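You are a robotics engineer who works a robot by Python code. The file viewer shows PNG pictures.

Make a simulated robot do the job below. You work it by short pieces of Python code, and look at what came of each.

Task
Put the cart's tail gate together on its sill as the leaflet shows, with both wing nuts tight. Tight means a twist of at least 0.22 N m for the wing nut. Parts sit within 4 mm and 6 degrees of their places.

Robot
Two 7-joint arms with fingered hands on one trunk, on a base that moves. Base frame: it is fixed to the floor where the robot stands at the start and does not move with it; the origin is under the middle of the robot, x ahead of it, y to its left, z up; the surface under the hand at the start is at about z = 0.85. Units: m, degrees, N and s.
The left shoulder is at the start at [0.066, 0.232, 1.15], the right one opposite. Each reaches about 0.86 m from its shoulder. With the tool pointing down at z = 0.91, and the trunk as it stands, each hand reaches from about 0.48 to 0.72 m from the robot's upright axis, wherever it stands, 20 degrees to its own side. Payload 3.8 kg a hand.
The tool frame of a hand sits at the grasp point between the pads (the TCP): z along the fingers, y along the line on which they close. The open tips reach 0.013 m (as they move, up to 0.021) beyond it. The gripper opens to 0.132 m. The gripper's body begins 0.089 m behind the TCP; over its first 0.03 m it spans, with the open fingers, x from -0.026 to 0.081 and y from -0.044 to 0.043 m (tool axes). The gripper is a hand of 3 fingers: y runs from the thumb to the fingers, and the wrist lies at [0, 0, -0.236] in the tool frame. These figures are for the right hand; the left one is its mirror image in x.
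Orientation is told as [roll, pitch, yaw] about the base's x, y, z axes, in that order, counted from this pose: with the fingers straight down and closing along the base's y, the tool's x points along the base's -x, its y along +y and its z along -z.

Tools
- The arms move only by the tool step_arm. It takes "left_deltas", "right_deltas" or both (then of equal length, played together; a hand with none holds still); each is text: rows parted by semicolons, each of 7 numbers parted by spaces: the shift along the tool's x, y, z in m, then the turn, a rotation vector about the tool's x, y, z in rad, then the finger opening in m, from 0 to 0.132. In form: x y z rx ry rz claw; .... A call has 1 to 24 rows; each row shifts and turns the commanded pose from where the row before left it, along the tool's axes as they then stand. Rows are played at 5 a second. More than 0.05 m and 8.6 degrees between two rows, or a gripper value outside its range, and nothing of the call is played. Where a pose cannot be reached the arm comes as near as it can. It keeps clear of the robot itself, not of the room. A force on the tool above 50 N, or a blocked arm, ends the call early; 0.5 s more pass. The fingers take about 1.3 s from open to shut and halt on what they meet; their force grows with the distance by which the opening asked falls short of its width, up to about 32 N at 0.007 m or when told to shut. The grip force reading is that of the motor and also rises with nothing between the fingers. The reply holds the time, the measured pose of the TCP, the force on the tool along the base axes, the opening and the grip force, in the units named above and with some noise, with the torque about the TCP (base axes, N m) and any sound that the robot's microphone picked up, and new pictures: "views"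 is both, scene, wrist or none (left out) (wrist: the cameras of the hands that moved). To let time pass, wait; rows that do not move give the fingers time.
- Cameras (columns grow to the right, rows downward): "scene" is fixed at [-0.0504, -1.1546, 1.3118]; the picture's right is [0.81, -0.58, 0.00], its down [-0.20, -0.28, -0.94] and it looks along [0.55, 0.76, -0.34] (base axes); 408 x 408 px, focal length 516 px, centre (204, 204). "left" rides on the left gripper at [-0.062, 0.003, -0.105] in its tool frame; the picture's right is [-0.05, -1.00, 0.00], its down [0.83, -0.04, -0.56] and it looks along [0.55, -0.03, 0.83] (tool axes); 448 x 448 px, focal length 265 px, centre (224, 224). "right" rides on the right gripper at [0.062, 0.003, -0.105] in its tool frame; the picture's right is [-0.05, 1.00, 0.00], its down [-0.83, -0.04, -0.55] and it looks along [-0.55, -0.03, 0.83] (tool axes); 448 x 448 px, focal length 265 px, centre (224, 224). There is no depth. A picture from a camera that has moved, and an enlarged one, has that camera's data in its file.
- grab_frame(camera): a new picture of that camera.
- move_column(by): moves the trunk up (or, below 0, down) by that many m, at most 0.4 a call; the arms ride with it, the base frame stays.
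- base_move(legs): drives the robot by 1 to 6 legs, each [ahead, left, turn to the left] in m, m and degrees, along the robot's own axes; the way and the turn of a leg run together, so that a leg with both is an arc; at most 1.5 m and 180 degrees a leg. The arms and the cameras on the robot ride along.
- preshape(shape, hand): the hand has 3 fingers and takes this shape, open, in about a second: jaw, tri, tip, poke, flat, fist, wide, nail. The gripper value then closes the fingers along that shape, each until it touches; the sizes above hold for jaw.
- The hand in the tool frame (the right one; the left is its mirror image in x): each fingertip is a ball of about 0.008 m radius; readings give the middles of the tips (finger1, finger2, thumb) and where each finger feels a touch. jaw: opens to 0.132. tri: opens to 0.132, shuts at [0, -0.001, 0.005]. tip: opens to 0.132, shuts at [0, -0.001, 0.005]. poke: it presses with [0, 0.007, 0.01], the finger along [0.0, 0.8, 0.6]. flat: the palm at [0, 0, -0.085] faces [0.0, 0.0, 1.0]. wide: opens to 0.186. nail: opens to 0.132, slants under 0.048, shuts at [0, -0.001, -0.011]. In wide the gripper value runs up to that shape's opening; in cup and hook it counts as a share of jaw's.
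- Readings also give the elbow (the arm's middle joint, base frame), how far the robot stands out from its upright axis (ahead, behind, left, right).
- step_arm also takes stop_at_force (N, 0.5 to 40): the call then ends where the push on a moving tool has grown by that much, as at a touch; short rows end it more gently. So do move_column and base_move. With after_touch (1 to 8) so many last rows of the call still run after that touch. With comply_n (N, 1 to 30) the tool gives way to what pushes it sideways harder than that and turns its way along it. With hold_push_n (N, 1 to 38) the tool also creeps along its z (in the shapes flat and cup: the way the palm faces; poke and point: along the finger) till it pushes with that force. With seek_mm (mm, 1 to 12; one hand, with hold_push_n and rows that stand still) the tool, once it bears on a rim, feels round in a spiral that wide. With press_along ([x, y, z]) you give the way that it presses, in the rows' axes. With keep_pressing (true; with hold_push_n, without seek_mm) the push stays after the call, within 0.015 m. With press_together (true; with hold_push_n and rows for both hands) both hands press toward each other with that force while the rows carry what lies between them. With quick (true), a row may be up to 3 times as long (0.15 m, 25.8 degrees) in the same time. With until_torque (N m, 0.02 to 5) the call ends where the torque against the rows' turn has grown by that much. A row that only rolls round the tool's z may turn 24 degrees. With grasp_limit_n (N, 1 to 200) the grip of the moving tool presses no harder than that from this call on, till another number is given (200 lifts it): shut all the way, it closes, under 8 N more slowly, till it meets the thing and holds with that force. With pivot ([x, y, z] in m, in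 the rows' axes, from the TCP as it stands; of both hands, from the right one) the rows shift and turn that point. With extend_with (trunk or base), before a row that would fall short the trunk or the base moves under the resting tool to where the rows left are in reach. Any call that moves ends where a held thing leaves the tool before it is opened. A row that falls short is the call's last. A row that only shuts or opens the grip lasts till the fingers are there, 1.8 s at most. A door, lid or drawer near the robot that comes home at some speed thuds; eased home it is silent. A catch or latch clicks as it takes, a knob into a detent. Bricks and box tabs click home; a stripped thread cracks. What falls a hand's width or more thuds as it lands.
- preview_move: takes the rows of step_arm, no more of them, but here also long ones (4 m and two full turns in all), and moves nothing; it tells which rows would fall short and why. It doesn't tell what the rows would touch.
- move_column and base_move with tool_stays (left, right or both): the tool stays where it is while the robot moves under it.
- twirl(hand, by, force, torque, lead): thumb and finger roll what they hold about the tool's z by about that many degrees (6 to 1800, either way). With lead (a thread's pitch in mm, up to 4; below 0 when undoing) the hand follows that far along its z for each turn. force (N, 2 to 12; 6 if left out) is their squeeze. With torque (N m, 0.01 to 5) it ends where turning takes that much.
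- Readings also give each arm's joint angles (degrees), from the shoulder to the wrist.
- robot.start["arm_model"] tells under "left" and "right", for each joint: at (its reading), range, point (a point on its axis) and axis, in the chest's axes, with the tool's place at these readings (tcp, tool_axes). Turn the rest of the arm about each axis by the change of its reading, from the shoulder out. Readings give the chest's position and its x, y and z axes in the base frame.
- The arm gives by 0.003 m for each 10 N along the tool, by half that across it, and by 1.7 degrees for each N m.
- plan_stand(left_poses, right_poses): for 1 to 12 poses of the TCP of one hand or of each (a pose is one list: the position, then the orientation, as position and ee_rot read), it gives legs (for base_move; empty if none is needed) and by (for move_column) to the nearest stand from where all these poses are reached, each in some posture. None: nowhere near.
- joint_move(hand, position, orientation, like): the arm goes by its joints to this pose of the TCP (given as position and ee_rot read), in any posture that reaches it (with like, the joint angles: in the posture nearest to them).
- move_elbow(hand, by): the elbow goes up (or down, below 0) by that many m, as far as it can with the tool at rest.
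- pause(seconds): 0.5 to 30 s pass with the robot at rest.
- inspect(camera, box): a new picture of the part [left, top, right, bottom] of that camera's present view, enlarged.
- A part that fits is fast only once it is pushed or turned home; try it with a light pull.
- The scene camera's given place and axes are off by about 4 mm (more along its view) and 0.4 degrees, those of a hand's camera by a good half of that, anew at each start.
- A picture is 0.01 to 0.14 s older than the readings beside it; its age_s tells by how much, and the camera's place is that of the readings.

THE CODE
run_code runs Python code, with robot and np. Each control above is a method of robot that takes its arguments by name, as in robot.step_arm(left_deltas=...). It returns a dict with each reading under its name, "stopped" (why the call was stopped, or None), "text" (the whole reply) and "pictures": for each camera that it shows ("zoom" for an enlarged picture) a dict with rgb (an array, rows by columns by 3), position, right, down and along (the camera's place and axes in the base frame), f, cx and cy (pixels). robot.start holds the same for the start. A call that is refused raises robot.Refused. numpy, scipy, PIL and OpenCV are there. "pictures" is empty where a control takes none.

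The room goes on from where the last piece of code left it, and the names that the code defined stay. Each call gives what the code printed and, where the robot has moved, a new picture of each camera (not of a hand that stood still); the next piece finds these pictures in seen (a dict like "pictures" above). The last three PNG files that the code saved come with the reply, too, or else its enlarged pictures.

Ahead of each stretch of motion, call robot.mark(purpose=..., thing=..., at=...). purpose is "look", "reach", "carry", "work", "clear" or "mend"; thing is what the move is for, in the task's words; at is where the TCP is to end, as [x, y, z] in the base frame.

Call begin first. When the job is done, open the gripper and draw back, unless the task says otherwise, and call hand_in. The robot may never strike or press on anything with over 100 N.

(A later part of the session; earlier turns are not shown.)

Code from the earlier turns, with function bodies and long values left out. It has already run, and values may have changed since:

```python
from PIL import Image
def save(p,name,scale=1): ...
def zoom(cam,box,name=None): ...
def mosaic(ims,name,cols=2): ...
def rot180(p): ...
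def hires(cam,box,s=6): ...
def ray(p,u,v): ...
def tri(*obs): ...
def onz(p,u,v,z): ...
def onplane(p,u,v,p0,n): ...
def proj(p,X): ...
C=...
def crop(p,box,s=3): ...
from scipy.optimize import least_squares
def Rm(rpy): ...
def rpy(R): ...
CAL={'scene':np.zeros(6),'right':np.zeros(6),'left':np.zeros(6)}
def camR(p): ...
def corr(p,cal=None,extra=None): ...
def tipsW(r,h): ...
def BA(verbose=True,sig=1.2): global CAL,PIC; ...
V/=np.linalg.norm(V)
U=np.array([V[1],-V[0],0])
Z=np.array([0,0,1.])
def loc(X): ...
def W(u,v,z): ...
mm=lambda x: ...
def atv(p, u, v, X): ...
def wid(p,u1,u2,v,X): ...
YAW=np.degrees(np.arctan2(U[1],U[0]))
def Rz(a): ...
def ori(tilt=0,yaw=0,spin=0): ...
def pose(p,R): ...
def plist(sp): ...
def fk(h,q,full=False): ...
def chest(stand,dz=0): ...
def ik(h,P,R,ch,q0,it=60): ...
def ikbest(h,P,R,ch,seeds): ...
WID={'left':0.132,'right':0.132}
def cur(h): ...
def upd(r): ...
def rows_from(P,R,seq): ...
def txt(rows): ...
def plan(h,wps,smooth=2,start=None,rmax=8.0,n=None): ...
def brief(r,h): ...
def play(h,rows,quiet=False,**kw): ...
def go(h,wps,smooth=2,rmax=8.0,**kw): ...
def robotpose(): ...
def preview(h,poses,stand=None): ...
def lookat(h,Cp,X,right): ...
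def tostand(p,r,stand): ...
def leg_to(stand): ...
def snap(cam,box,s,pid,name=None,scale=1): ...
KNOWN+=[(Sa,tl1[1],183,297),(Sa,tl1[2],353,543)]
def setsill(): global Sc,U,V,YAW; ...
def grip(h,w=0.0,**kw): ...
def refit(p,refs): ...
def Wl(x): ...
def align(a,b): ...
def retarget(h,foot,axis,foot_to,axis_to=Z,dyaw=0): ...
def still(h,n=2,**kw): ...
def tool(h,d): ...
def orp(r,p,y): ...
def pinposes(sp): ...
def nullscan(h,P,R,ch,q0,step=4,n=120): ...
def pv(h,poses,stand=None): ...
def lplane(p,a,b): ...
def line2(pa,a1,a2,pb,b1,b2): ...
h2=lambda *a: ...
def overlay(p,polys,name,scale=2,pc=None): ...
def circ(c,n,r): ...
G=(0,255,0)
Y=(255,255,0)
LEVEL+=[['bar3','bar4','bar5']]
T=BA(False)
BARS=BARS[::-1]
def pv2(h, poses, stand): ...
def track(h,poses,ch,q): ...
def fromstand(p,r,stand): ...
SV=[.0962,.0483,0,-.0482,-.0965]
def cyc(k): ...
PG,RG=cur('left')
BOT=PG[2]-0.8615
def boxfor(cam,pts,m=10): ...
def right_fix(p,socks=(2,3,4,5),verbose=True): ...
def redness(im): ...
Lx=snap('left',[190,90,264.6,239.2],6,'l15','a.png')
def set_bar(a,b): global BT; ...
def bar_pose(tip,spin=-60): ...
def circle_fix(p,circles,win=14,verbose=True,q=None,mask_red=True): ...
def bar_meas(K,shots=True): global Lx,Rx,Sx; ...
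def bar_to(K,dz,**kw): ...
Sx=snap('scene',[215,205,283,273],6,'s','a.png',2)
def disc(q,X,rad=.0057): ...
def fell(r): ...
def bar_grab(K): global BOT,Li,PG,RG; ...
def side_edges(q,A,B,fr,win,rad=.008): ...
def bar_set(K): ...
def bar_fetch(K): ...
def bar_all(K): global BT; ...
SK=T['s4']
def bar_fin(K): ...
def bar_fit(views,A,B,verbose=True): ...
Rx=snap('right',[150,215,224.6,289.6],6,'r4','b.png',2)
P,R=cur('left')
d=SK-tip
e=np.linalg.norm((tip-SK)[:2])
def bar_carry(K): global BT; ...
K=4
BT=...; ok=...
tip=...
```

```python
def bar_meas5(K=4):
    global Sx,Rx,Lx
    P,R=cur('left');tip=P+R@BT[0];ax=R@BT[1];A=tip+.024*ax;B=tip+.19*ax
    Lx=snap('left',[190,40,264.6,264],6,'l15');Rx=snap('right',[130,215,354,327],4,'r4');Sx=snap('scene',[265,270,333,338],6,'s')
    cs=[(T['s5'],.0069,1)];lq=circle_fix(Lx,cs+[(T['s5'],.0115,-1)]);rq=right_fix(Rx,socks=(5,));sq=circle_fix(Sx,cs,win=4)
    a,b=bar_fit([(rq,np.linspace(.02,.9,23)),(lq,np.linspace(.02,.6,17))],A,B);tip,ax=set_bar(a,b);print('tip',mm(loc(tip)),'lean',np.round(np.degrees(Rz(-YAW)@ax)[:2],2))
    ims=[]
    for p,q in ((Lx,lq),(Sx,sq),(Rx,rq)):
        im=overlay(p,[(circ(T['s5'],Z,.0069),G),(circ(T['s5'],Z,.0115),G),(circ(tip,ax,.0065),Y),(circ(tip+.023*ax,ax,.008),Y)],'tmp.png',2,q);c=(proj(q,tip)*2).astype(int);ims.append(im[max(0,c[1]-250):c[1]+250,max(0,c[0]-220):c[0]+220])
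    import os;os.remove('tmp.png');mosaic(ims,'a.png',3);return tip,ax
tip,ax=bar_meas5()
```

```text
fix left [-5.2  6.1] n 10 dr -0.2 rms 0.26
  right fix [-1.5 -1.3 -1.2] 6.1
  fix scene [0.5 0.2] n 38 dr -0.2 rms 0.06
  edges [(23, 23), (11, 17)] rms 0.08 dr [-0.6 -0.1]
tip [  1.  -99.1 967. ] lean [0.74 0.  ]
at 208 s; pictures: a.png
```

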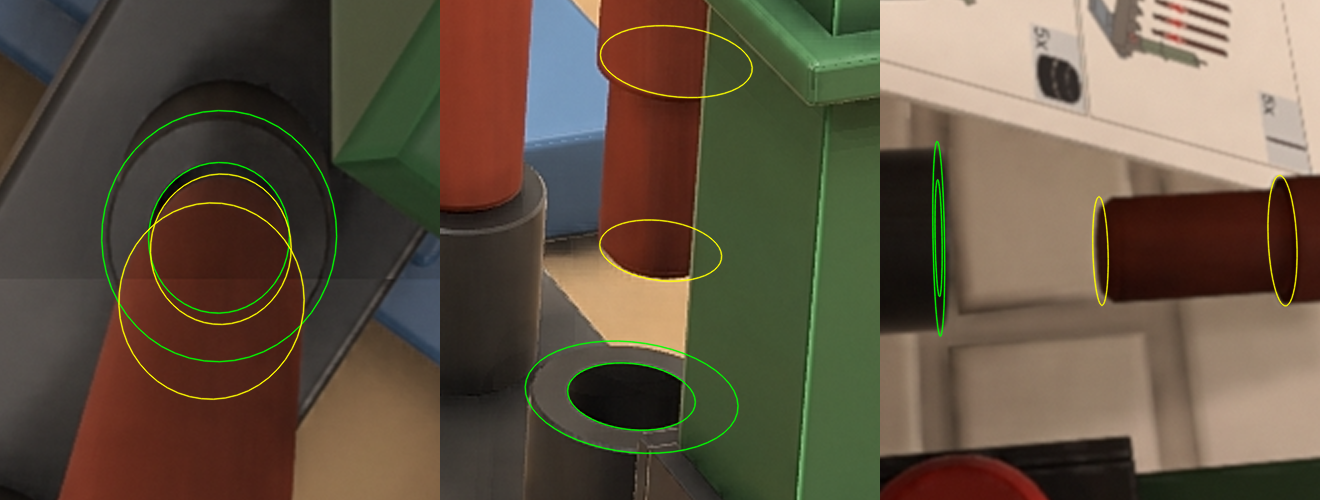

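```python
SK=T['s5'];r=bar_to(4,.008);tip,ax=bar_meas5();e=np.linalg.norm((tip-SK)[:2]);print(e)
if e>.0013:
    P,R=cur('left');d=SK-tip;d[2]=.9500-tip[2]
    r=go('left',[(P+d,None,None,0.003)],smooth=0.5);tip,ax=bar_meas5();e=np.linalg.norm((tip-SK)[:2]);print(e)
if e<.0015: print(bar_fin(4))
```

```text
t 209.2 stop None left loc [  -6.9  -96.  1166.1] rpy [  3.6  -0.2 -60.2] w 0.0064 gf 19.9 F(uvz) [ 0.   0.2 -1.1] T [0.01 0.01 0.02] q [131.1, 16.4, -85.4, 58.2, -59.7, 94.5, -80.3]
    left_touch : [[-0.0082, 0.0091, 0.0053], [0.0058, 0.006, 0.0036], [-0.001, -0.0027, 0.0035]]
    left joints allow a turn about the tool's z of : [90.0, -280.0]
  fix left [-8.2  5.9] n 23 dr -0.7 rms 0.06
  right fix [-1.6 -1.6 -1.5] 6.3
  fix scene [0.5 0.2] n 30 dr -0.2 rms 0.07
  edges [(23, 23), (10, 17)] rms 0.08 dr [-0.6 -0.1]
tip [ -2.1 -96.5 954.5] lean [0.45 0.43]
0.002148045283474256
t 210.2 stop None left loc [  -3.8  -94.6 1160.4] rpy [  3.6  -0.2 -60.2] w 0.0064 gf 20.2 F(uvz) [-0.4  0.2 -0.3] T [ 0.01  0.04 -0.02] q [130.6, 16.2, -85.6, 58.3, -60.0, 94.0, -80.2]
    left_touch : [[-0.0082, 0.0083, 0.0055], [0.0071, 0.0063, 0.0046], [-0.0011, -0.0032, 0.0037]]
    left joints allow a turn about the tool's z of : [90.0, -280.0]
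  fix left [-9.   9.1] n 18 dr -0.6 rms 0.1
  right fix [-1.7 -1.8 -1.7] 6.1
  fix scene [0.6 0.4] n 20 dr -0.2 rms 0.07
  edges [(23, 23), (8, 16)] rms 0.08 dr [-0.6 -0.1]
tip [ -0.6 -96.9 948.8] lean [0.59 0.49]
0.0007570557149314942
t 211.5 stop stopped in row 4 (left hand): the force on the tool changed by as much as was asked; the commanded pose now lies on the row's line, as far along as the tool got left loc [  -4.3  -95.8 1158.5] rpy [  3.6  -0.2 -60.2] w 0.0055 gf 20.0 F(uvz) [-0.8 -1.   0.1] T [-0.04  0.04  0.  ] q [130.4, 16.1, -85.5, 58.3, -60.2, 93.9, -80.2]
    left_touch : [[-0.0073, 0.0093, 0.0048], [0.0062, 0.0062, 0.0045], [-0.0014, -0.0032, 0.0034]]
    left joints allow a turn about the tool's z of : [90.0, -280.0]
    stopped in row 4 (left hand) : the force on the tool changed by as much as was asked; the commanded pose now lies on the row's line, as far along as the tool got
tip z 0.9469000000000002
False
at 211 s; pictures: scene, left, a.png
```

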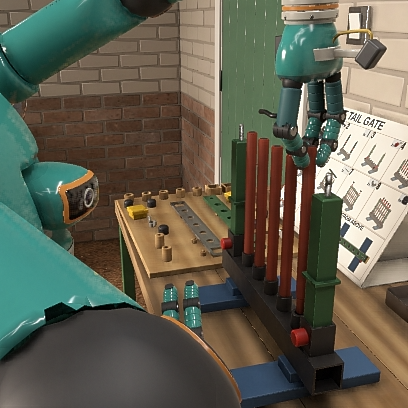

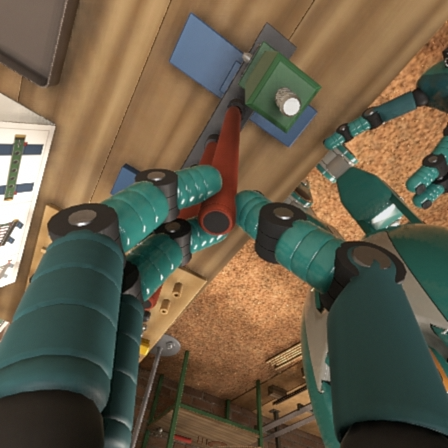

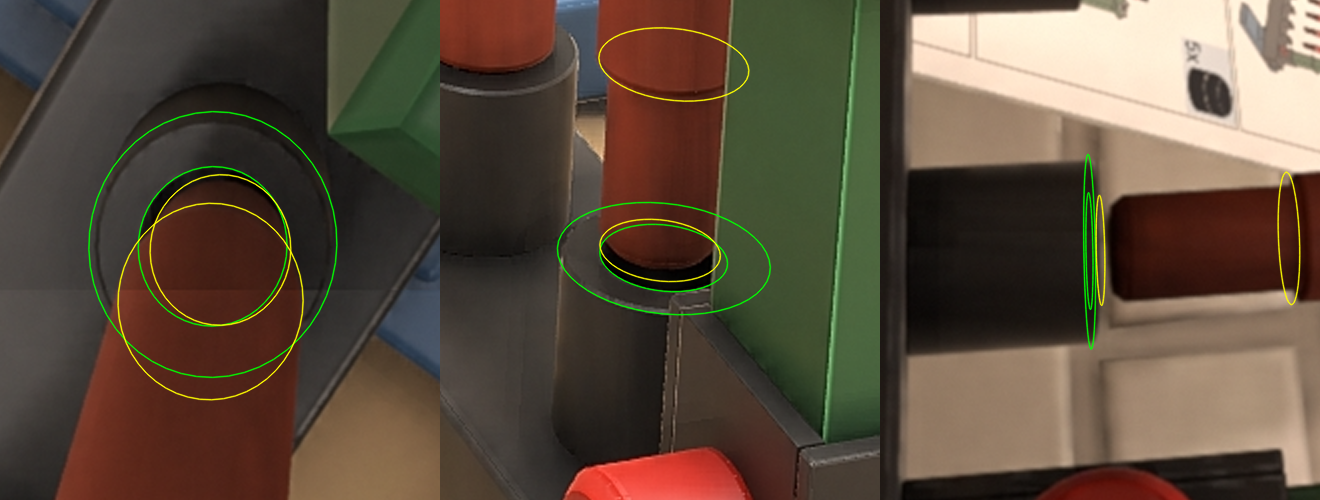

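```python
tip,ax=bar_meas5();print(mm(loc(SK)))
```

```text
fix left [-7.   0.1] n 15 dr 0.1 rms 0.13
  right fix [-2.1 -2.3 -1.9] 6.3
  fix scene [0.7 0.2] n 23 dr -0.0 rms 0.05
  edges [(23, 23), (15, 17)] rms 0.08 dr [-0.6 -0. ]
tip [  2.  -96.1 946.9] lean [0.06 0.11]
[  0.  -96.5 947.5]
at 211 s; pictures: a.png
```

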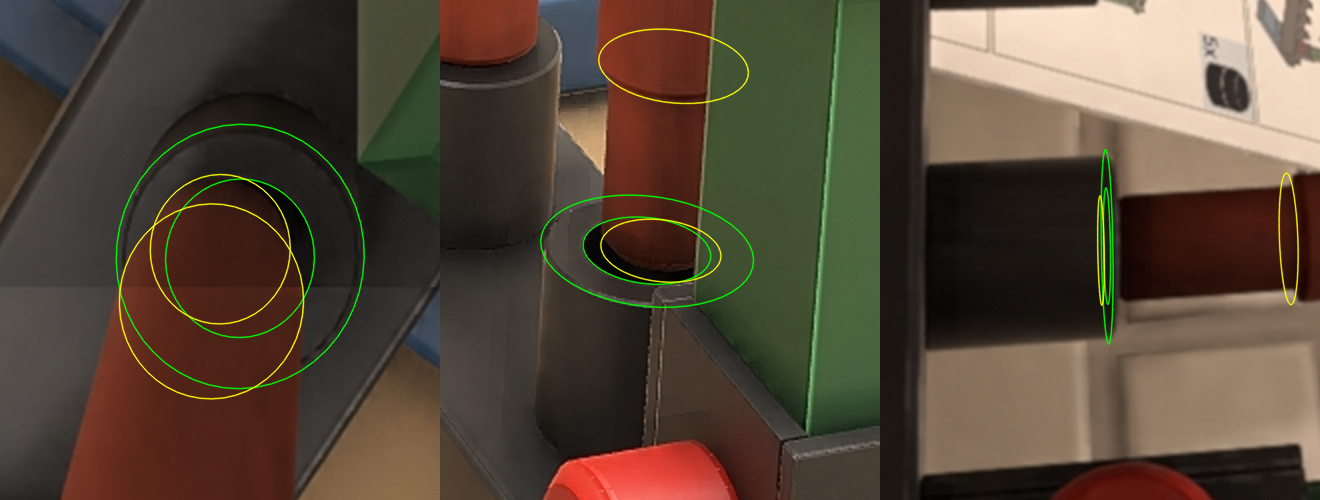

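```python
robot.mark(purpose='mend',thing='bar 5',at=[float(x) for x in W(-.005,-.096,1.137)])
P,R=cur('left');d=SK-tip;d[2]=0
r=go('left',[(P+d*1.3,None,None,0.0015)],smooth=0.5);tip,ax=bar_meas5();e=np.linalg.norm((tip-SK)[:2]);print(e)
```

```text
t 212.3 stop None left loc [  -6.8  -96.  1159.7] rpy [  3.7  -0.1 -60.1] w 0.0055 gf 20.1 F(uvz) [ 0.3 -0.1  0.4] T [ 0.01 -0.02  0.  ] q [130.5, 16.2, -85.5, 58.7, -60.2, 93.8, -79.9]
    left_touch : [[-0.008, 0.0095, 0.0059], [0.0062, 0.0061, 0.0043], [-0.0009, -0.0027, 0.0027]]
    left joints allow a turn about the tool's z of : [90.0, -280.0]
  fix left [-4.7  6.6] n 8 dr -1.7 rms 0.51
  right fix [-1.9 -1.8 -1.7] 6.3
  fix scene [0.7 0.2] n 23 dr -0.1 rms 0.05
  edges [(23, 23), (14, 17)] rms 0.08 dr [-0.5 -0.1]
tip [  2.5 -95.8 948.2] lean [-0.53 -0.05]
0.002583655620848179
at 212 s; pictures: scene, a.png
```

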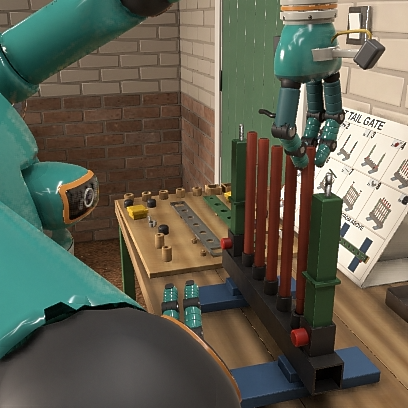

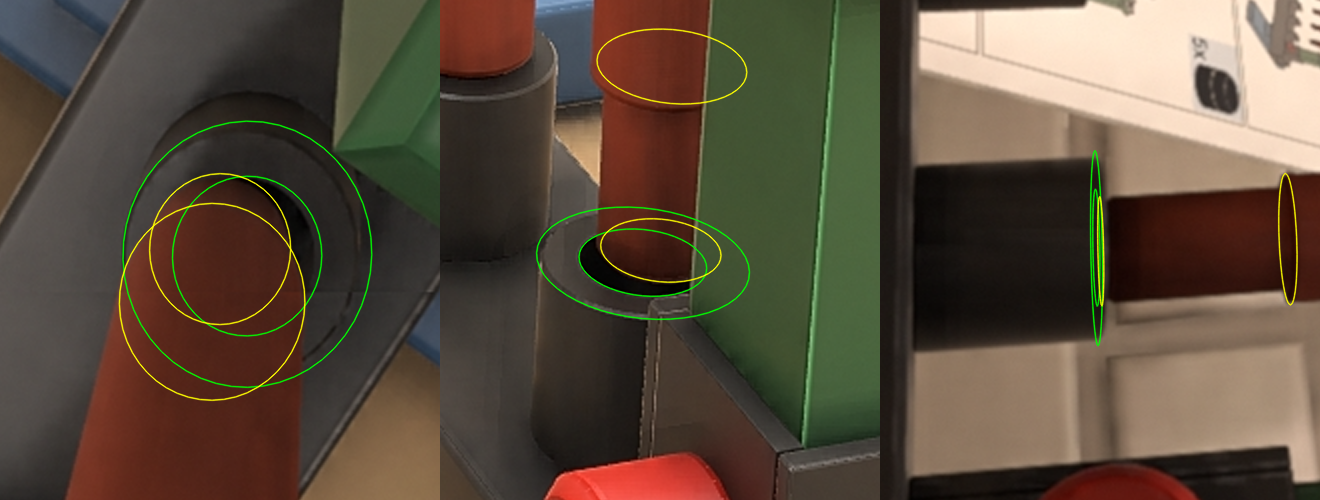

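```python
P,R=cur('left')
r=go('left',[(P+[0,0,.010],None,None,0.005),(P+[0,0,.004],None,None,0.004)],smooth=0.3);tip,ax=bar_meas5();e=np.linalg.norm((tip-SK)[:2]);print(e)
```

```text
t 213.5 stop None left loc [  -5.6  -96.6 1161.7] rpy [  3.7  -0.1 -60.1] w 0.0055 gf 19.4 F(uvz) [ 0.4  0.3 -2. ] T [ 0.01 -0.01 -0.01] q [130.7, 16.0, -85.3, 57.9, -60.2, 94.3, -80.3]
    left_touch : [[-0.0079, 0.0091, 0.0048], [0.0062, 0.0066, 0.0043], [-0.0008, -0.0024, 0.0028]]
    left joints allow a turn about the tool's z of : [90.0, -280.0]
  fix left [-6.8  6.4] n 11 dr -0.4 rms 0.12
  right fix [-1.7 -1.9 -1.8] 6.1
  fix scene [0.4 0.3] n 25 dr -0.2 rms 0.05
  edges [(23, 23), (13, 17)] rms 0.08 dr [-0.6 -0. ]
tip [  1.1 -94.9 950.1] lean [-0.06 -0.36]
0.0019140419440272834
at 214 s; pictures: scene, left, a.png
```

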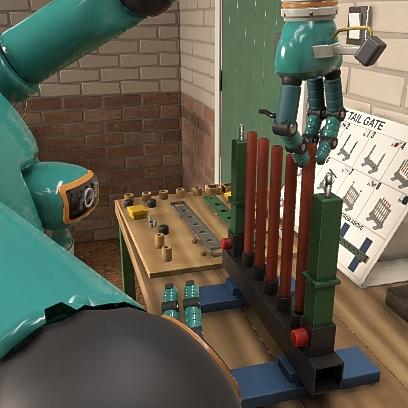

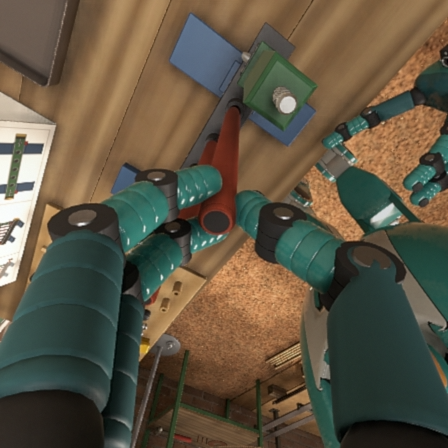

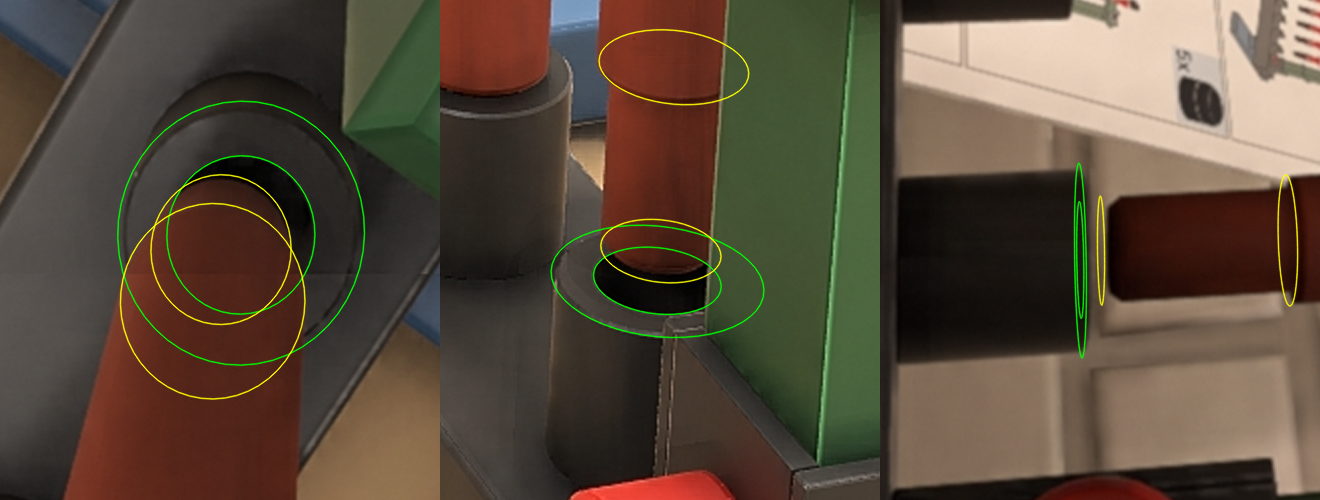

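```python
robot.mark(purpose='carry',thing='bar 5',at=[float(x) for x in W(-.006,-.098,1.137)])
P,R=cur('left');d=SK-tip;d[2]=-.0025
r=go('left',[(P+d,None,None,0.002)],smooth=0.5);tip,ax=bar_meas5();e=np.linalg.norm((tip-SK)[:2]);print(e)
if e<.0013: print(bar_fin(4))
```

```text
t 214.3 stop None left loc [  -7.1  -97.2 1161.1] rpy [  3.6  -0.2 -60.2] w 0.0055 gf 20.4 F(uvz) [-0.9  0.6 -0.6] T [ 0.01 -0.02 -0.04] q [130.6, 16.1, -85.3, 58.8, -60.2, 93.9, -79.7]
    left_touch : [[-0.0077, 0.009, 0.0053], [0.0058, 0.0059, 0.0037], [-0.0012, -0.0024, 0.0028]]
    left joints allow a turn about the tool's z of : [90.0, -280.0]
  fix left [-5.2  3. ] n 24 dr -0.5 rms 0.11
  right fix [-1.7 -1.7 -1.6] 6.2
  fix scene [ 0.4 -0. ] n 12 dr 0.1 rms 0.05
  edges [(23, 23), (13, 17)] rms 0.08 dr [-0.6 -0.1]
tip [ -1.4 -95.4 949.5] lean [-0.06 -0.48]
0.0018207450141357047
at 214 s; pictures: scene, a.png
```

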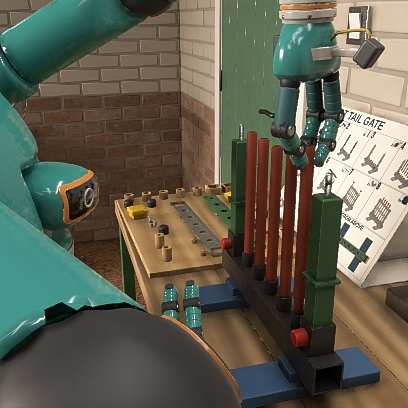

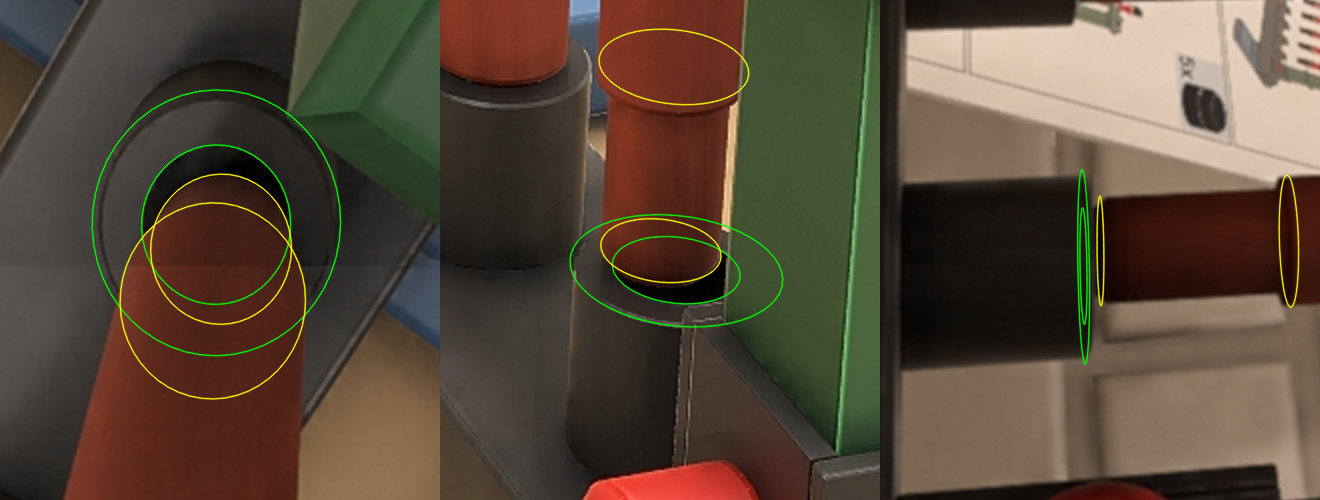

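```python
P,R=cur('left');d=(SK-tip)*.7;d[2]=0
r=go('left',[(P+d,None,None,0.001),(P+d-[0,0,.005],None,None,0.002),(P+d-[0,0,.023],None,None,0.004)],smooth=0.5,stop_at_force=6)
z=cur('left')[0][2]-BOT;print(z)
if z<.929:
    robot.mark(purpose='work',thing='bar 5',at=[float(x) for x in cur('left')[0]])
    r=still('left',3,hold_push_n=7,press_along=tool('left',-Z));print('tip z',cur('left')[0][2]-BOT)
else: tip,ax=bar_meas5()
```

```text
t 216.5 stop None left loc [  -7.1  -98.6 1138.2] rpy [  3.7  -0.2 -60.2] w 0.0055 gf 20.2 F(uvz) [-0.6  0.3 -0.7] T [-0.   -0.05  0.  ] q [128.8, 16.2, -86.0, 61.5, -61.4, 91.4, -78.1]
    left_touch : [[-0.0074, 0.009, 0.0049], [0.0056, 0.006, 0.0044], [-0.0008, -0.003, 0.003]]
    left joints allow a turn about the tool's z of : [90.0, -280.0]
0.9266000000000002
t 217.3 stop None left loc [  -6.3  -98.1 1136. ] rpy [  3.7  -0.4 -60.2] w 0.0063 gf 19.3 F(uvz) [-1.2 -0.   7. ] T [-0.02 -0.04  0.01] q [128.7, 16.3, -85.9, 61.7, -61.5, 91.2, -78.0]
    left_mean force : [0.39, 0.52, 3.95]
    left_touch : [[-0.0082, 0.0088, 0.0065], [0.006, 0.0059, 0.0033], [-0.0012, -0.0033, 0.0032]]
    right_mean force : [-0.36, 0.17, -0.29]
    left joints allow a turn about the tool's z of : [90.0, -280.0]
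tip z 0.9244
at 217 s; pictures: scene, left
```

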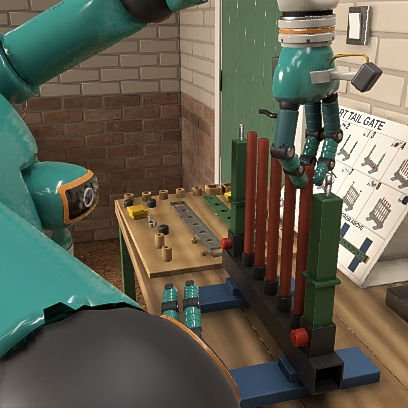

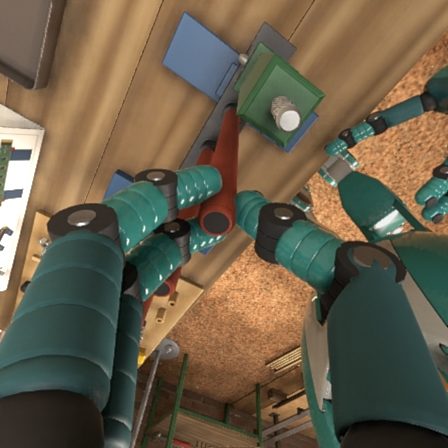

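```python
robot.mark(purpose='clear',thing='bar 5',at=[float(x) for x in W(-.005,-.09,1.19)])
r=grip('left',0.026,quiet=True);P,R=cur('left')
GR=np.mean([T['g%d'%i] for i in range(1,6)],0);print(mm(loc(GR)))
rows,seq=plan('left',[(P+[0,0,.05],R,None,0.022),(W(0,-.03,1.20),ori(0,0,-90),0.06,0.03)])
r=play('left',rows)
robot.mark(purpose='reach',thing='middle rail',at=[float(x) for x in GR])
Lt=snap('left',[150,0,299.3,448],6,'l16');Image.fromarray(Lt['rgb']).resize((448,1344),Image.LANCZOS).save('a.png')
St=snap('scene',[222,110,358,246],6,'s','b.png')
Rt=snap('right',[112,112,448,448],3,'r5','c.png')
r=upd(robot.preshape(shape='nail',hand='left'));WID['left']=0.132;brief(r,'left');print(r['left_fingertips'])
```

```text
[ -1.7 431.8 867.2]
t 221.8 stop None left loc [  -0.6  -29.3 1196.3] rpy [  0.    0.3 -89.8] w 0.0584 gf 0.0 F(uvz) [ 0.3 -0.8 -1. ] T [-0.05  0.03  0.02] q [127.2, 27.2, -78.6, 65.5, -61.5, 100.4, -110.6]
    left joints allow a turn about the tool's z of : [60.0, -310.0]
Traceback (most recent call last):
  File "code100", line 8, in <module>
    Lt=snap('left',[150,0,299.3,448],6,'l16');Image.fromarray(Lt['rgb']).resize((448,1344),Image.LANCZOS).save('a.png')
  File "code21", line 3, in snap
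    p=hires(cam,box,s);p['cam']=cam;p['id']='scene' if cam=='scene' else pid
  File "code3", line 14, in hires
    p=zoom(cam,[l+i*t,tp+j*t,min(N,l+(i+1)*t),min(N,tp+(j+1)*t)])
  File "code1", line 8, in zoom
    r=robot.inspect(camera=cam,box=box)
Refused: -0.00020000000006348273 is not a number from 0 to 448
at 222 s; pictures: scene, left
```

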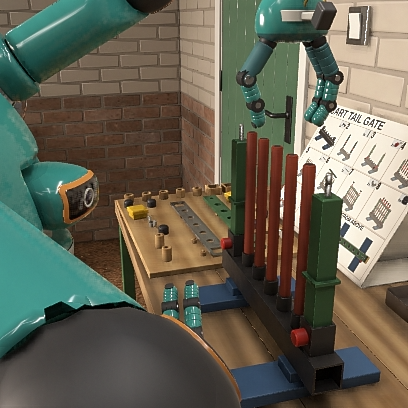

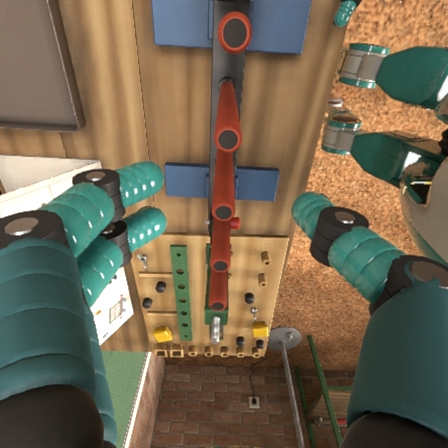

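```python
Lt=snap('left',[170,0,282,336+0],4,'l16');Lt2=snap('left',[170,250,282,362],4,'l16');mosaic([Lt['rgb'],Lt2['rgb']],'a.png',2)
St=snap('scene',[222,110,358,246],6,'s','b.png')
Rt=snap('right',[112,112,411,411],3,'r5','c.png')
r=upd(robot.preshape(shape='nail',hand='left'));WID['left']=0.132;brief(r,'left');print(r['left_fingertips'])
```

```text
t 222.7 stop None left loc [  -0.9  -30.  1196.4] rpy [ -0.1   0.5 -89.7] w 0.1307 gf 0.0 F(uvz) [0.3 0.1 0.5] T [-0.01  0.03  0.01] q [127.3, 27.1, -78.6, 65.4, -61.5, 100.4, -110.5]
[[-0.0126, 0.0718, 0.0064], [0.0125, 0.0732, 0.0061], [-0.0008, -0.072, 0.0047]]
at 223 s; pictures: scene, left, a.png, b.png, c.png
```

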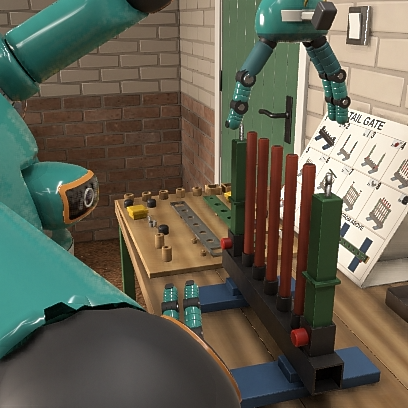

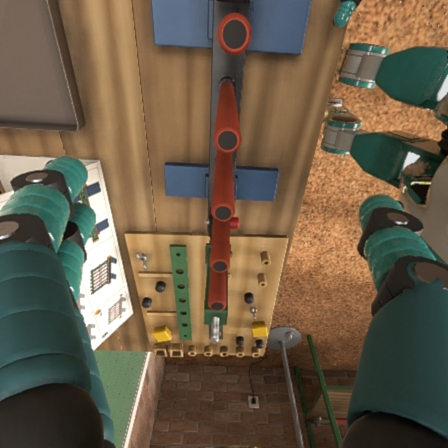

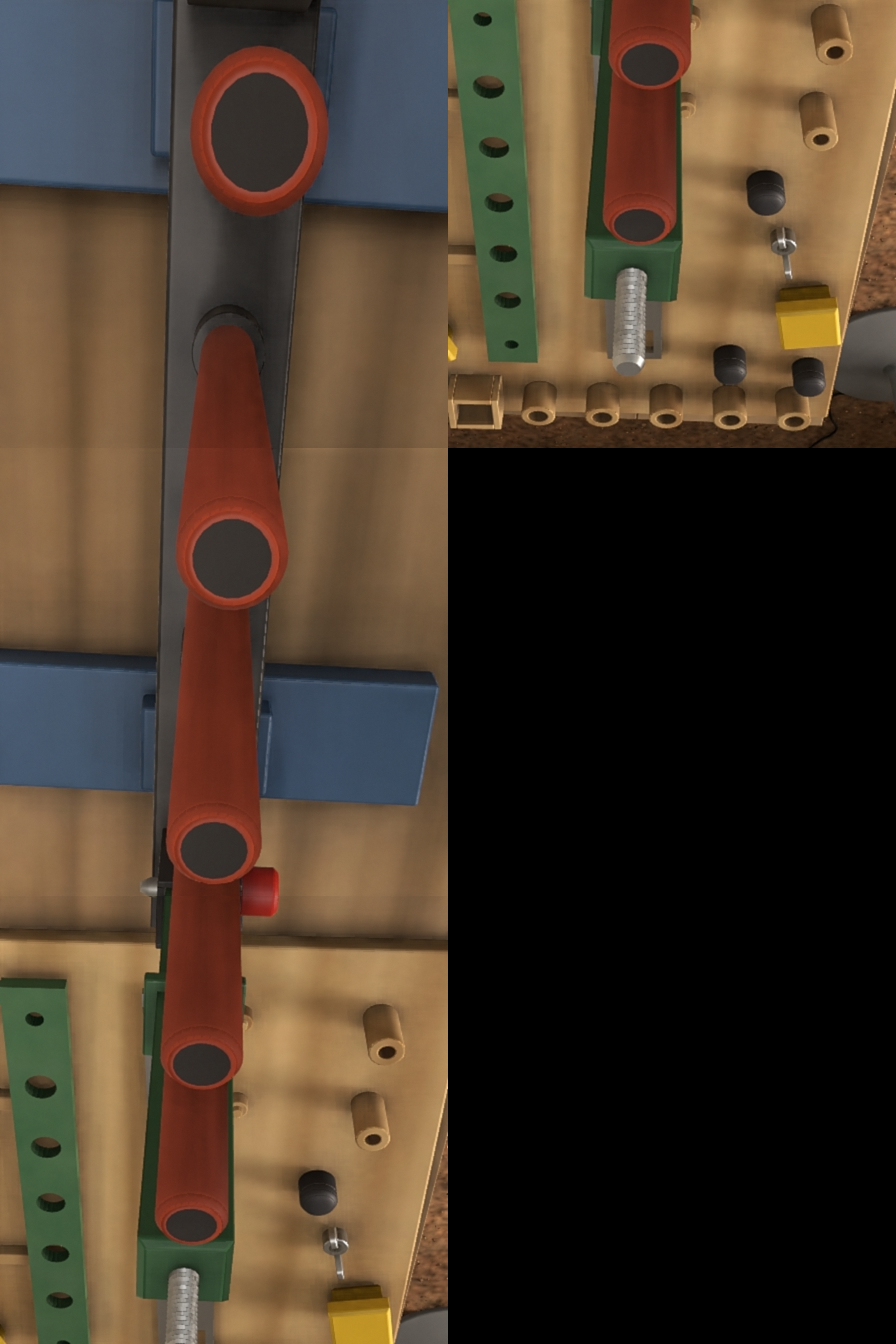

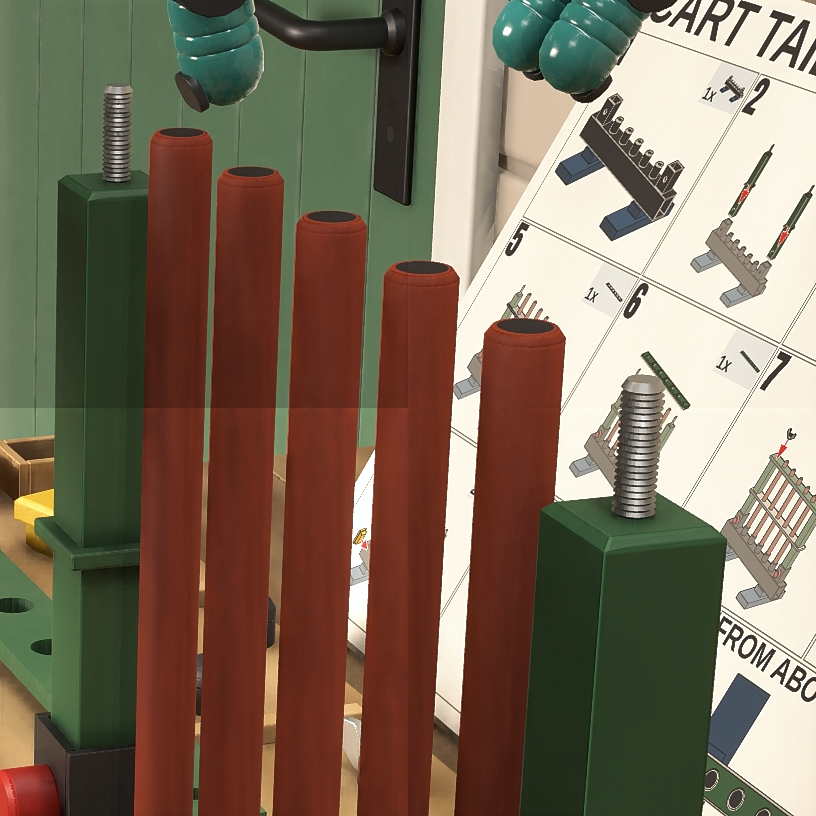

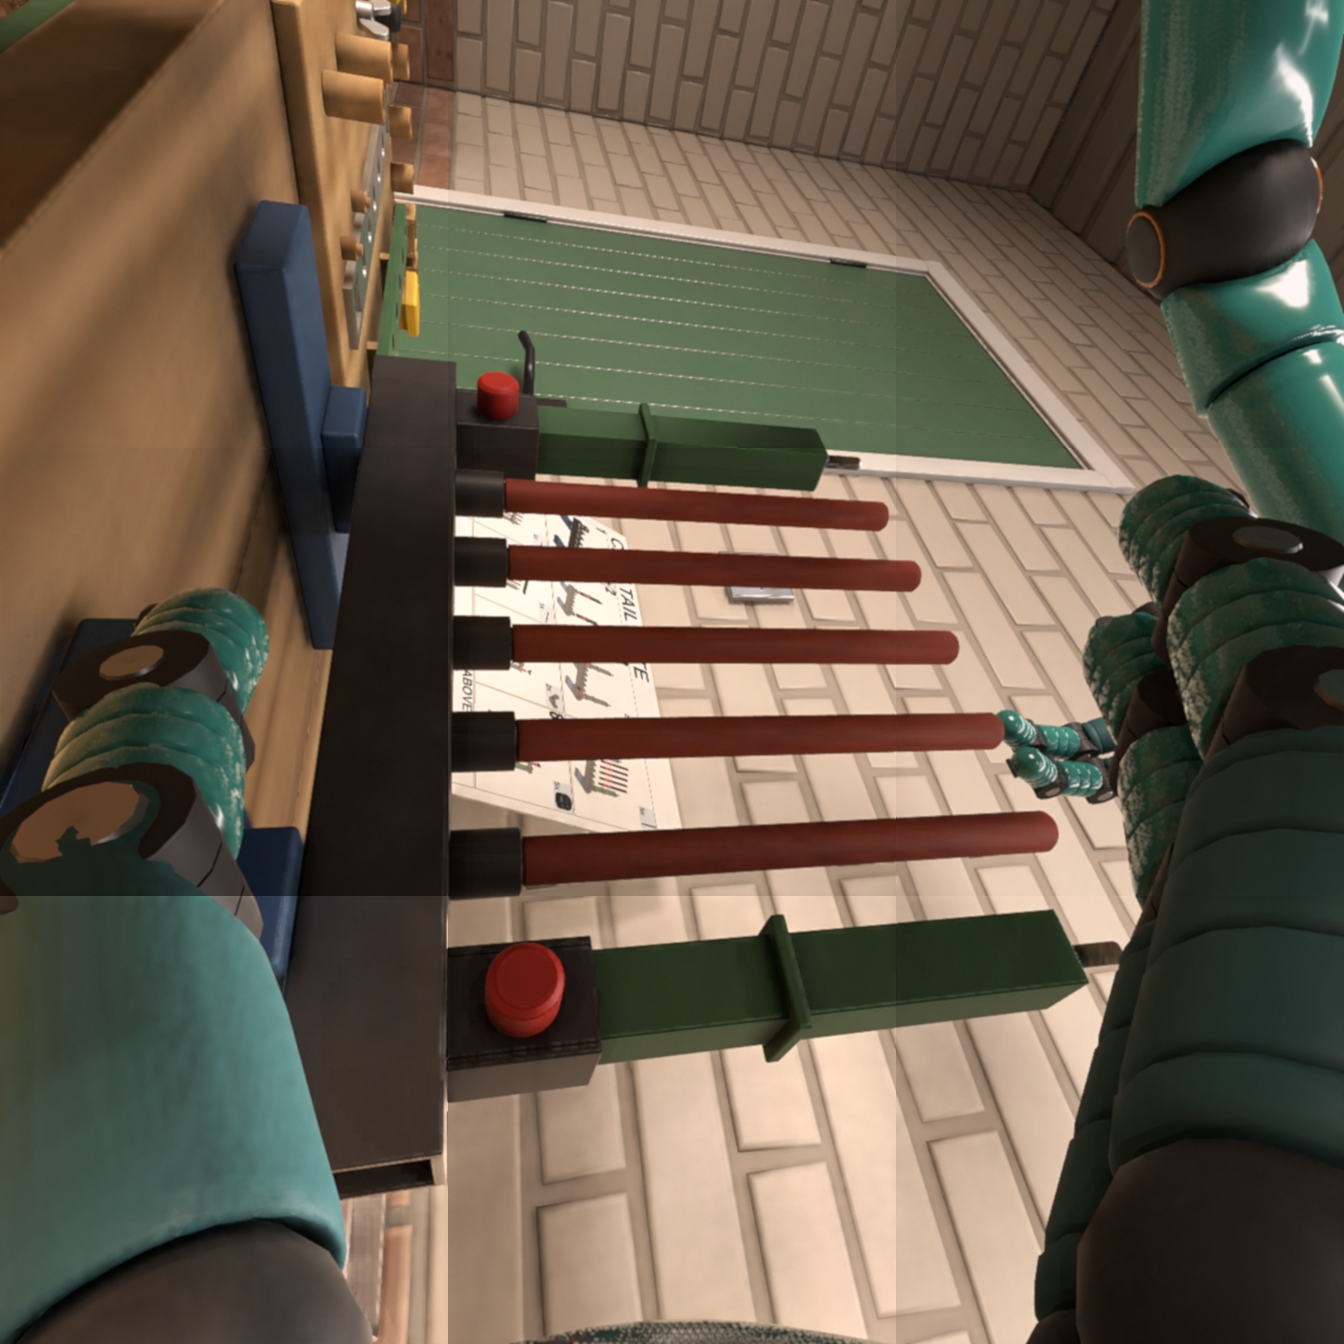

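```python
import inspect as _i
def BA(verbose=True,sig=1.2):
    global CAL,PIC
    names=list(C);ids=sorted({o[0]['id'] for k in C for o in C[k] if o[0]['cam']!='scene'})
    x0=np.concatenate([CAL['scene'],CAL['right'],CAL['left'],np.zeros(6*len(ids))]+[T[k] if k in T else tri(*[(corr(p),u,v) for p,u,v in C[k]])[0] for k in names]);n0=18+6*len(ids)
    def res(x,detail=False):
        cal={'scene':x[0:6],'right':x[6:12],'left':x[12:18]};ex={i:x[18+6*j:24+6*j] for j,i in enumerate(ids)}
        X=dict(zip(names,x[n0:].reshape(-1,3)));r=[];cache={};D={}
        def cp(p):
            if id(p) not in cache: cache[id(p)]=corr(p,cal,ex.get(p['id']))
            return cache[id(p)]
        for k in names:
            for p,u,v in C[k]:
                e=proj(cp(p),X[k])-[u,v];r+=list(e/sig);D.setdefault(k,[]).append((p['id'],np.round(e,1)))
        for p,Xk,u,v in KNOWN: r+=list((proj(cp(p),Xk)-[u,v])/3.5)
        for g in LEVEL:
            z=np.array([X[k][2] for k in g if k in X]);r+=list((z-z.mean())/0.0002)
        r+=list(x[0:3]/[.004,.004,.008])+list(x[3:6]/np.radians(.4))
        for a in (6,12): r+=list(x[a:a+3]/[.0024,.0024,.004])+list(x[a+3:a+6]/np.radians(.25))
        for i in ids: r+=list(ex[i][:3]/.0007)+list(ex[i][3:]/np.radians(.15))
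        return (X,cal,ex,D) if detail else np.array(r)
    s=least_squares(res,x0,x_scale=0.001,loss='soft_l1',f_scale=2,max_nfev=25)
    X,CAL,PIC,D=res(s.x,True);BA.D=D;return X
for i,(a,b) in enumerate([((180.5,132),(191.5,1225)),((251,171.5),(202,1065)),((331.5,216.5),(214,850)),((422,267.5),(231.5,558.5)),((525.5,326.5),(259.5,131.5))]): C['top%d'%(i+1)]=[(St,*a),(Lt,*b)]
C['studL']=[(St,118.5,87),(Lt2,181,368)];C['t0'].append((Lt,34.5,1019));C['t2'].append((Lt,46,1148));C['t6'].append((Lt2,63.5,344));C['t3'].append((Lt2,51,202.5))
LEVEL+=[['top%d'%i for i in range(1,6)]]
T=BA();setsill();print(CAL,PIC['l16'])
for k in ['top%d'%i for i in range(1,6)]+['studL','t0','t6']: print(k,mm(loc(T[k])),BA.D[k])
print('studR',mm(loc(onz(corr(St),641.5,381,T['studL'][2]))))
GR=np.mean([T['g%d'%i] for i in range(1,6)],0);gd=T['g5']-T['g1'];GY=np.degrees(np.arctan2(-gd@U,gd@V));print(mm(loc(GR)),GY)
r=go('left',[(W(0,.22,1.19),ori(0,0,-90+GY),0.10,0.045),(GR+[0,0,.16]-.05*V,None,0.06,0.045),(GR+[0,0,.08],None,0.048,0.04),(GR+[0,0,.045],None,0.048,0.02)]);print(r['left_fingertips'])
Lr=snap('left',[112,0,336,336],4,'l17','a.png');Sr=snap('scene',[165,180,233,248],6,'s','b.png',2)
```

```text
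[ 0.4311 -0.6588  0.9475] -20.39194780269226 [array([  0. ,  96.2, 947.6]), array([  0.1,  48.4, 947.5]), array([ -0. ,   0.1, 947.5]), array([ -0.1, -48.2, 947.5]), array([ -0.1, -96.5, 947.5]), array([ -0.4, 145.9, 965.6]), array([  -0.3, -145.9,  965.6])] [-16.  145.5 945.6] [ -16.4 -145.7  945.6]
{'scene': array([ 0.0003, -0.0002, -0.001 ,  0.0029,  0.0031,  0.0047]), 'right': array([-0.0003, -0.0013,  0.0024,  0.0014, -0.0003, -0.0005]), 'left': array([-0.001 , -0.001 ,  0.003 , -0.0044, -0.0029, -0.0012])} [ 0.0002 -0.0001  0.0002  0.0005 -0.0001  0.0006]
top1 [   0.    97.5 1148.8] [('scene', array([0.5, 0.4])), ('l16', array([0.3, 0.3]))]
top2 [   0.1   50.1 1148.9] [('scene', array([-0.3,  0.1])), ('l16', array([-0.2, -0.1]))]
top3 [   0.3    1.5 1148.8] [('scene', array([0.1, 0.1])), ('l16', array([0.1, 0.1]))]
top4 [   0.4  -46.8 1148.8] [('scene', array([ 0.2, -0. ])), ('l16', array([0.1, 0.1]))]
top5 [   0.3  -95.5 1148.8] [('scene', array([ 0.2, -0.2])), ('l16', array([0.1, 0. ]))]
studL [   0.6  147.5 1151.3] [('scene', array([-0.6, -0.5])), ('l16', array([-0.5, -0.5]))]
t0 [ 81.3 278.4 878.1] [('scene', array([-0.2, -0.4])), ('r0', array([-0.3, -0.1])), ('l16', array([-0.2, -0. ]))]
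t6 [ 73.2 568.1 878.2] [('scene', array([0.6, 0.1])), ('r0', array([-0.3, -0.6])), ('l2', array([-0.2, -0.3])), ('l7', array([-0.1,  0.2])), ('l16', array([0.8, 0.4]))]
studR [  -0.6 -143.8 1151.3]
[ -1.9 431.6 867.2] 3.1858167789110667
t 226.6 stop None left loc [ -0.8 429.7 911.9] rpy [  0.3   0.  -86.9] w 0.0486 gf 0.1 F(uvz) [-0.3  0.1  0.5] T [-0.04  0.02 -0.02] q [86.5, 87.6, -92.2, 102.2, -81.7, 68.7, -145.1]
    left joints allow a turn about the tool's z of : [20.0, -320.0]
[[-0.0121, 0.0315, -0.0113], [0.0115, 0.0319, -0.0106], [-0.0003, -0.0335, -0.0121]]
at 227 s; pictures: scene, left, a.png, b.png
```

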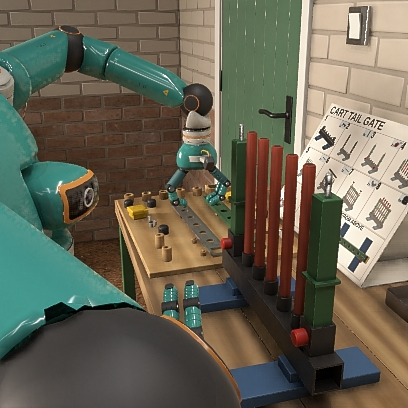

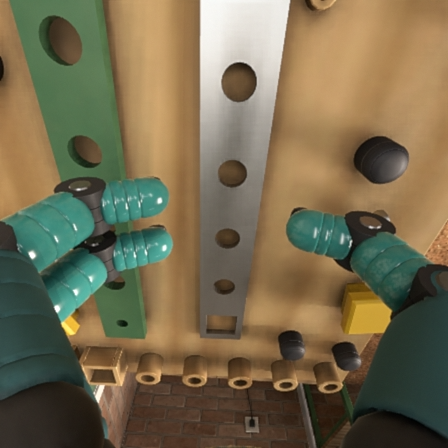

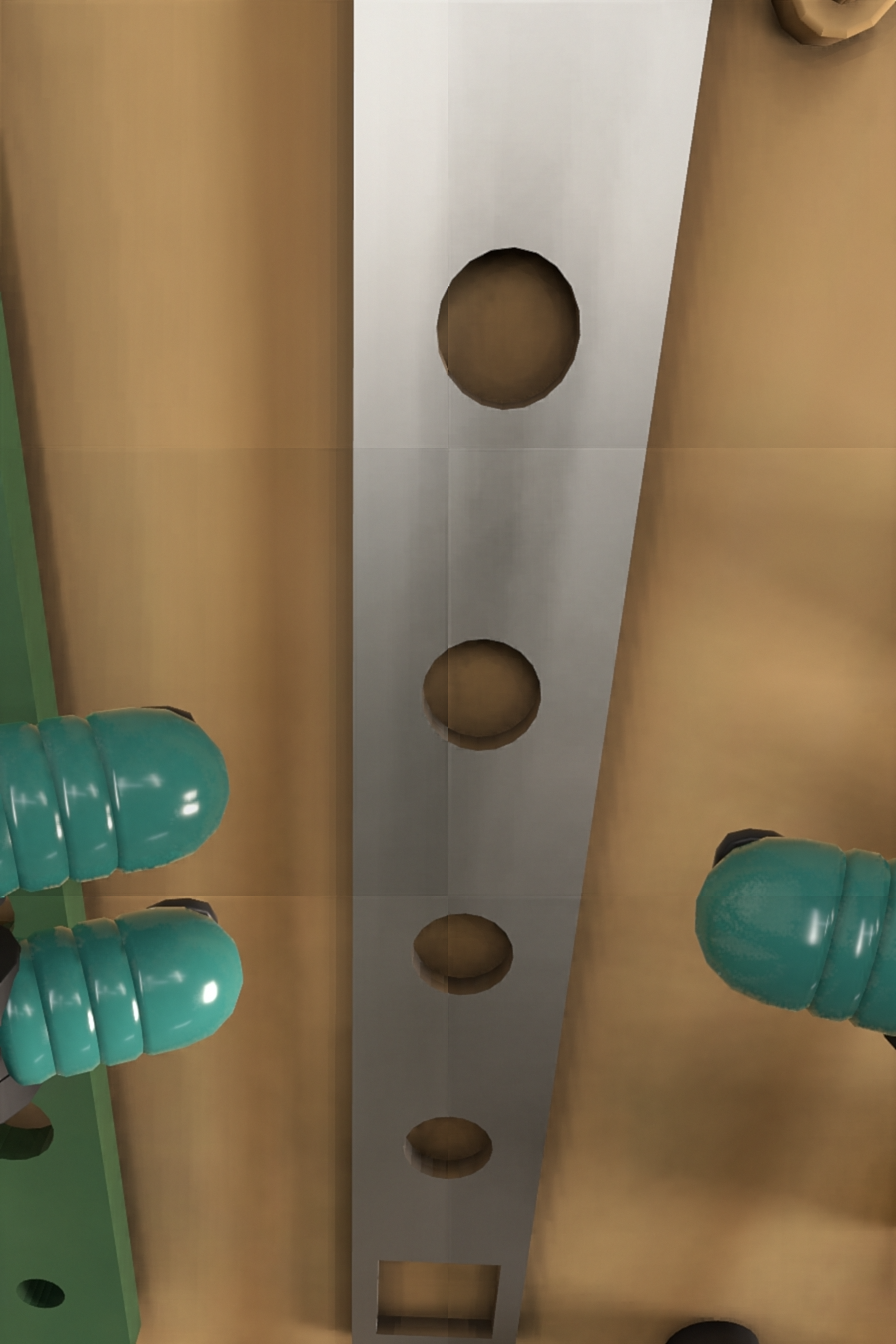

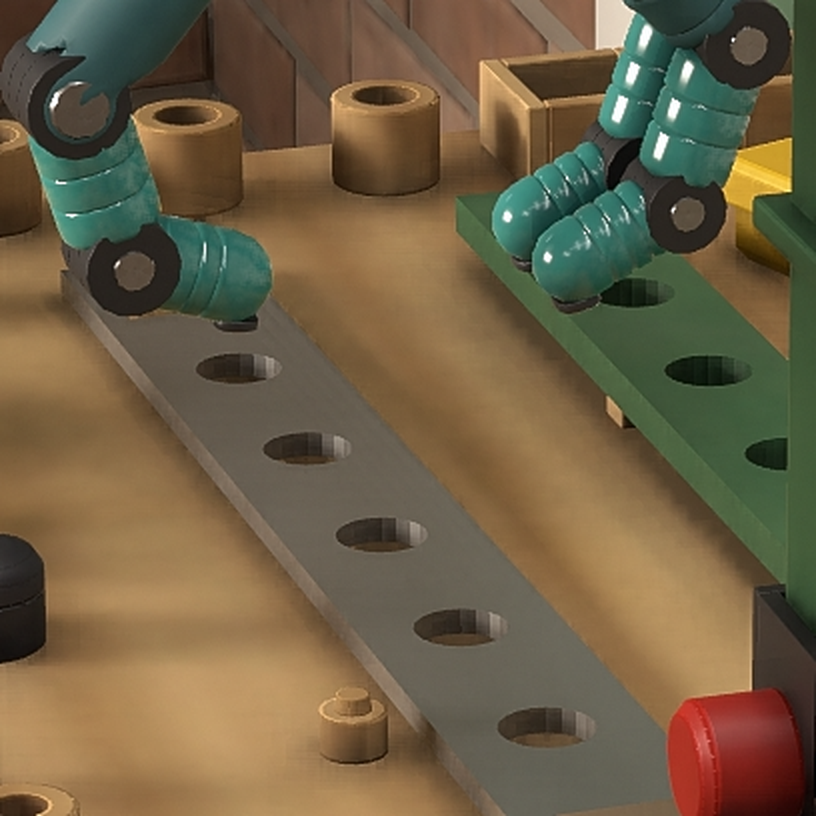

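```python
q=corr(Lr);hs=[onz(q,u,v,.8672) for u,v in [(509,328),(482,695),(463,954),(448,1147)]];print(mm([loc(x) for x in hs]))
ed=[onz(q,u,v,.8672) for u,v in [(354,50),(352,1300),(705,50),(523,1300)]];print(mm([loc(x) for x in ed]))
dd=hs[3]-hs[0];gy=np.degrees(np.arctan2(-dd@U,dd@V));print(gy)
GC=hs[1].copy();GC[2]=.862
RGr=ori(0,0,-90+gy)
r=go('left',[(GC+[0,0,.018],RGr,0.047,0.015),(GC+[0,0,.007],None,None,0.006)],smooth=1)
P,R=cur('left');print(mm(Rz(-YAW)@(GC-P)))
Sr=snap('scene',[165,190,233,258],6,'s','b.png',2)
```

```text
[[ -1.1 384.  867.2]
 [ -3.7 432.1 867.2]
 [ -6.2 480.  867.2]
 [ -8.5 527.9 867.2]]
[[ 19.2 359.3 867.2]
 [  7.8 579.3 867.2]
 [-18.7 355.4 867.2]
 [-30.3 574.9 867.2]]
2.941080444283117
t 227.9 stop None left loc [ -2.8 432.  868.6] rpy [  0.3   0.  -86.9] w 0.0487 gf 0.0 F(uvz) [ 0.5  0.5 -0.6] T [0.04 0.05 0.01] q [81.8, 85.2, -93.3, 101.0, -84.6, 63.6, -144.4]
    left joints allow a turn about the tool's z of : [20.0, -320.0]
[-0.8  0.1 -6.6]
at 228 s; pictures: scene, left, b.png
```

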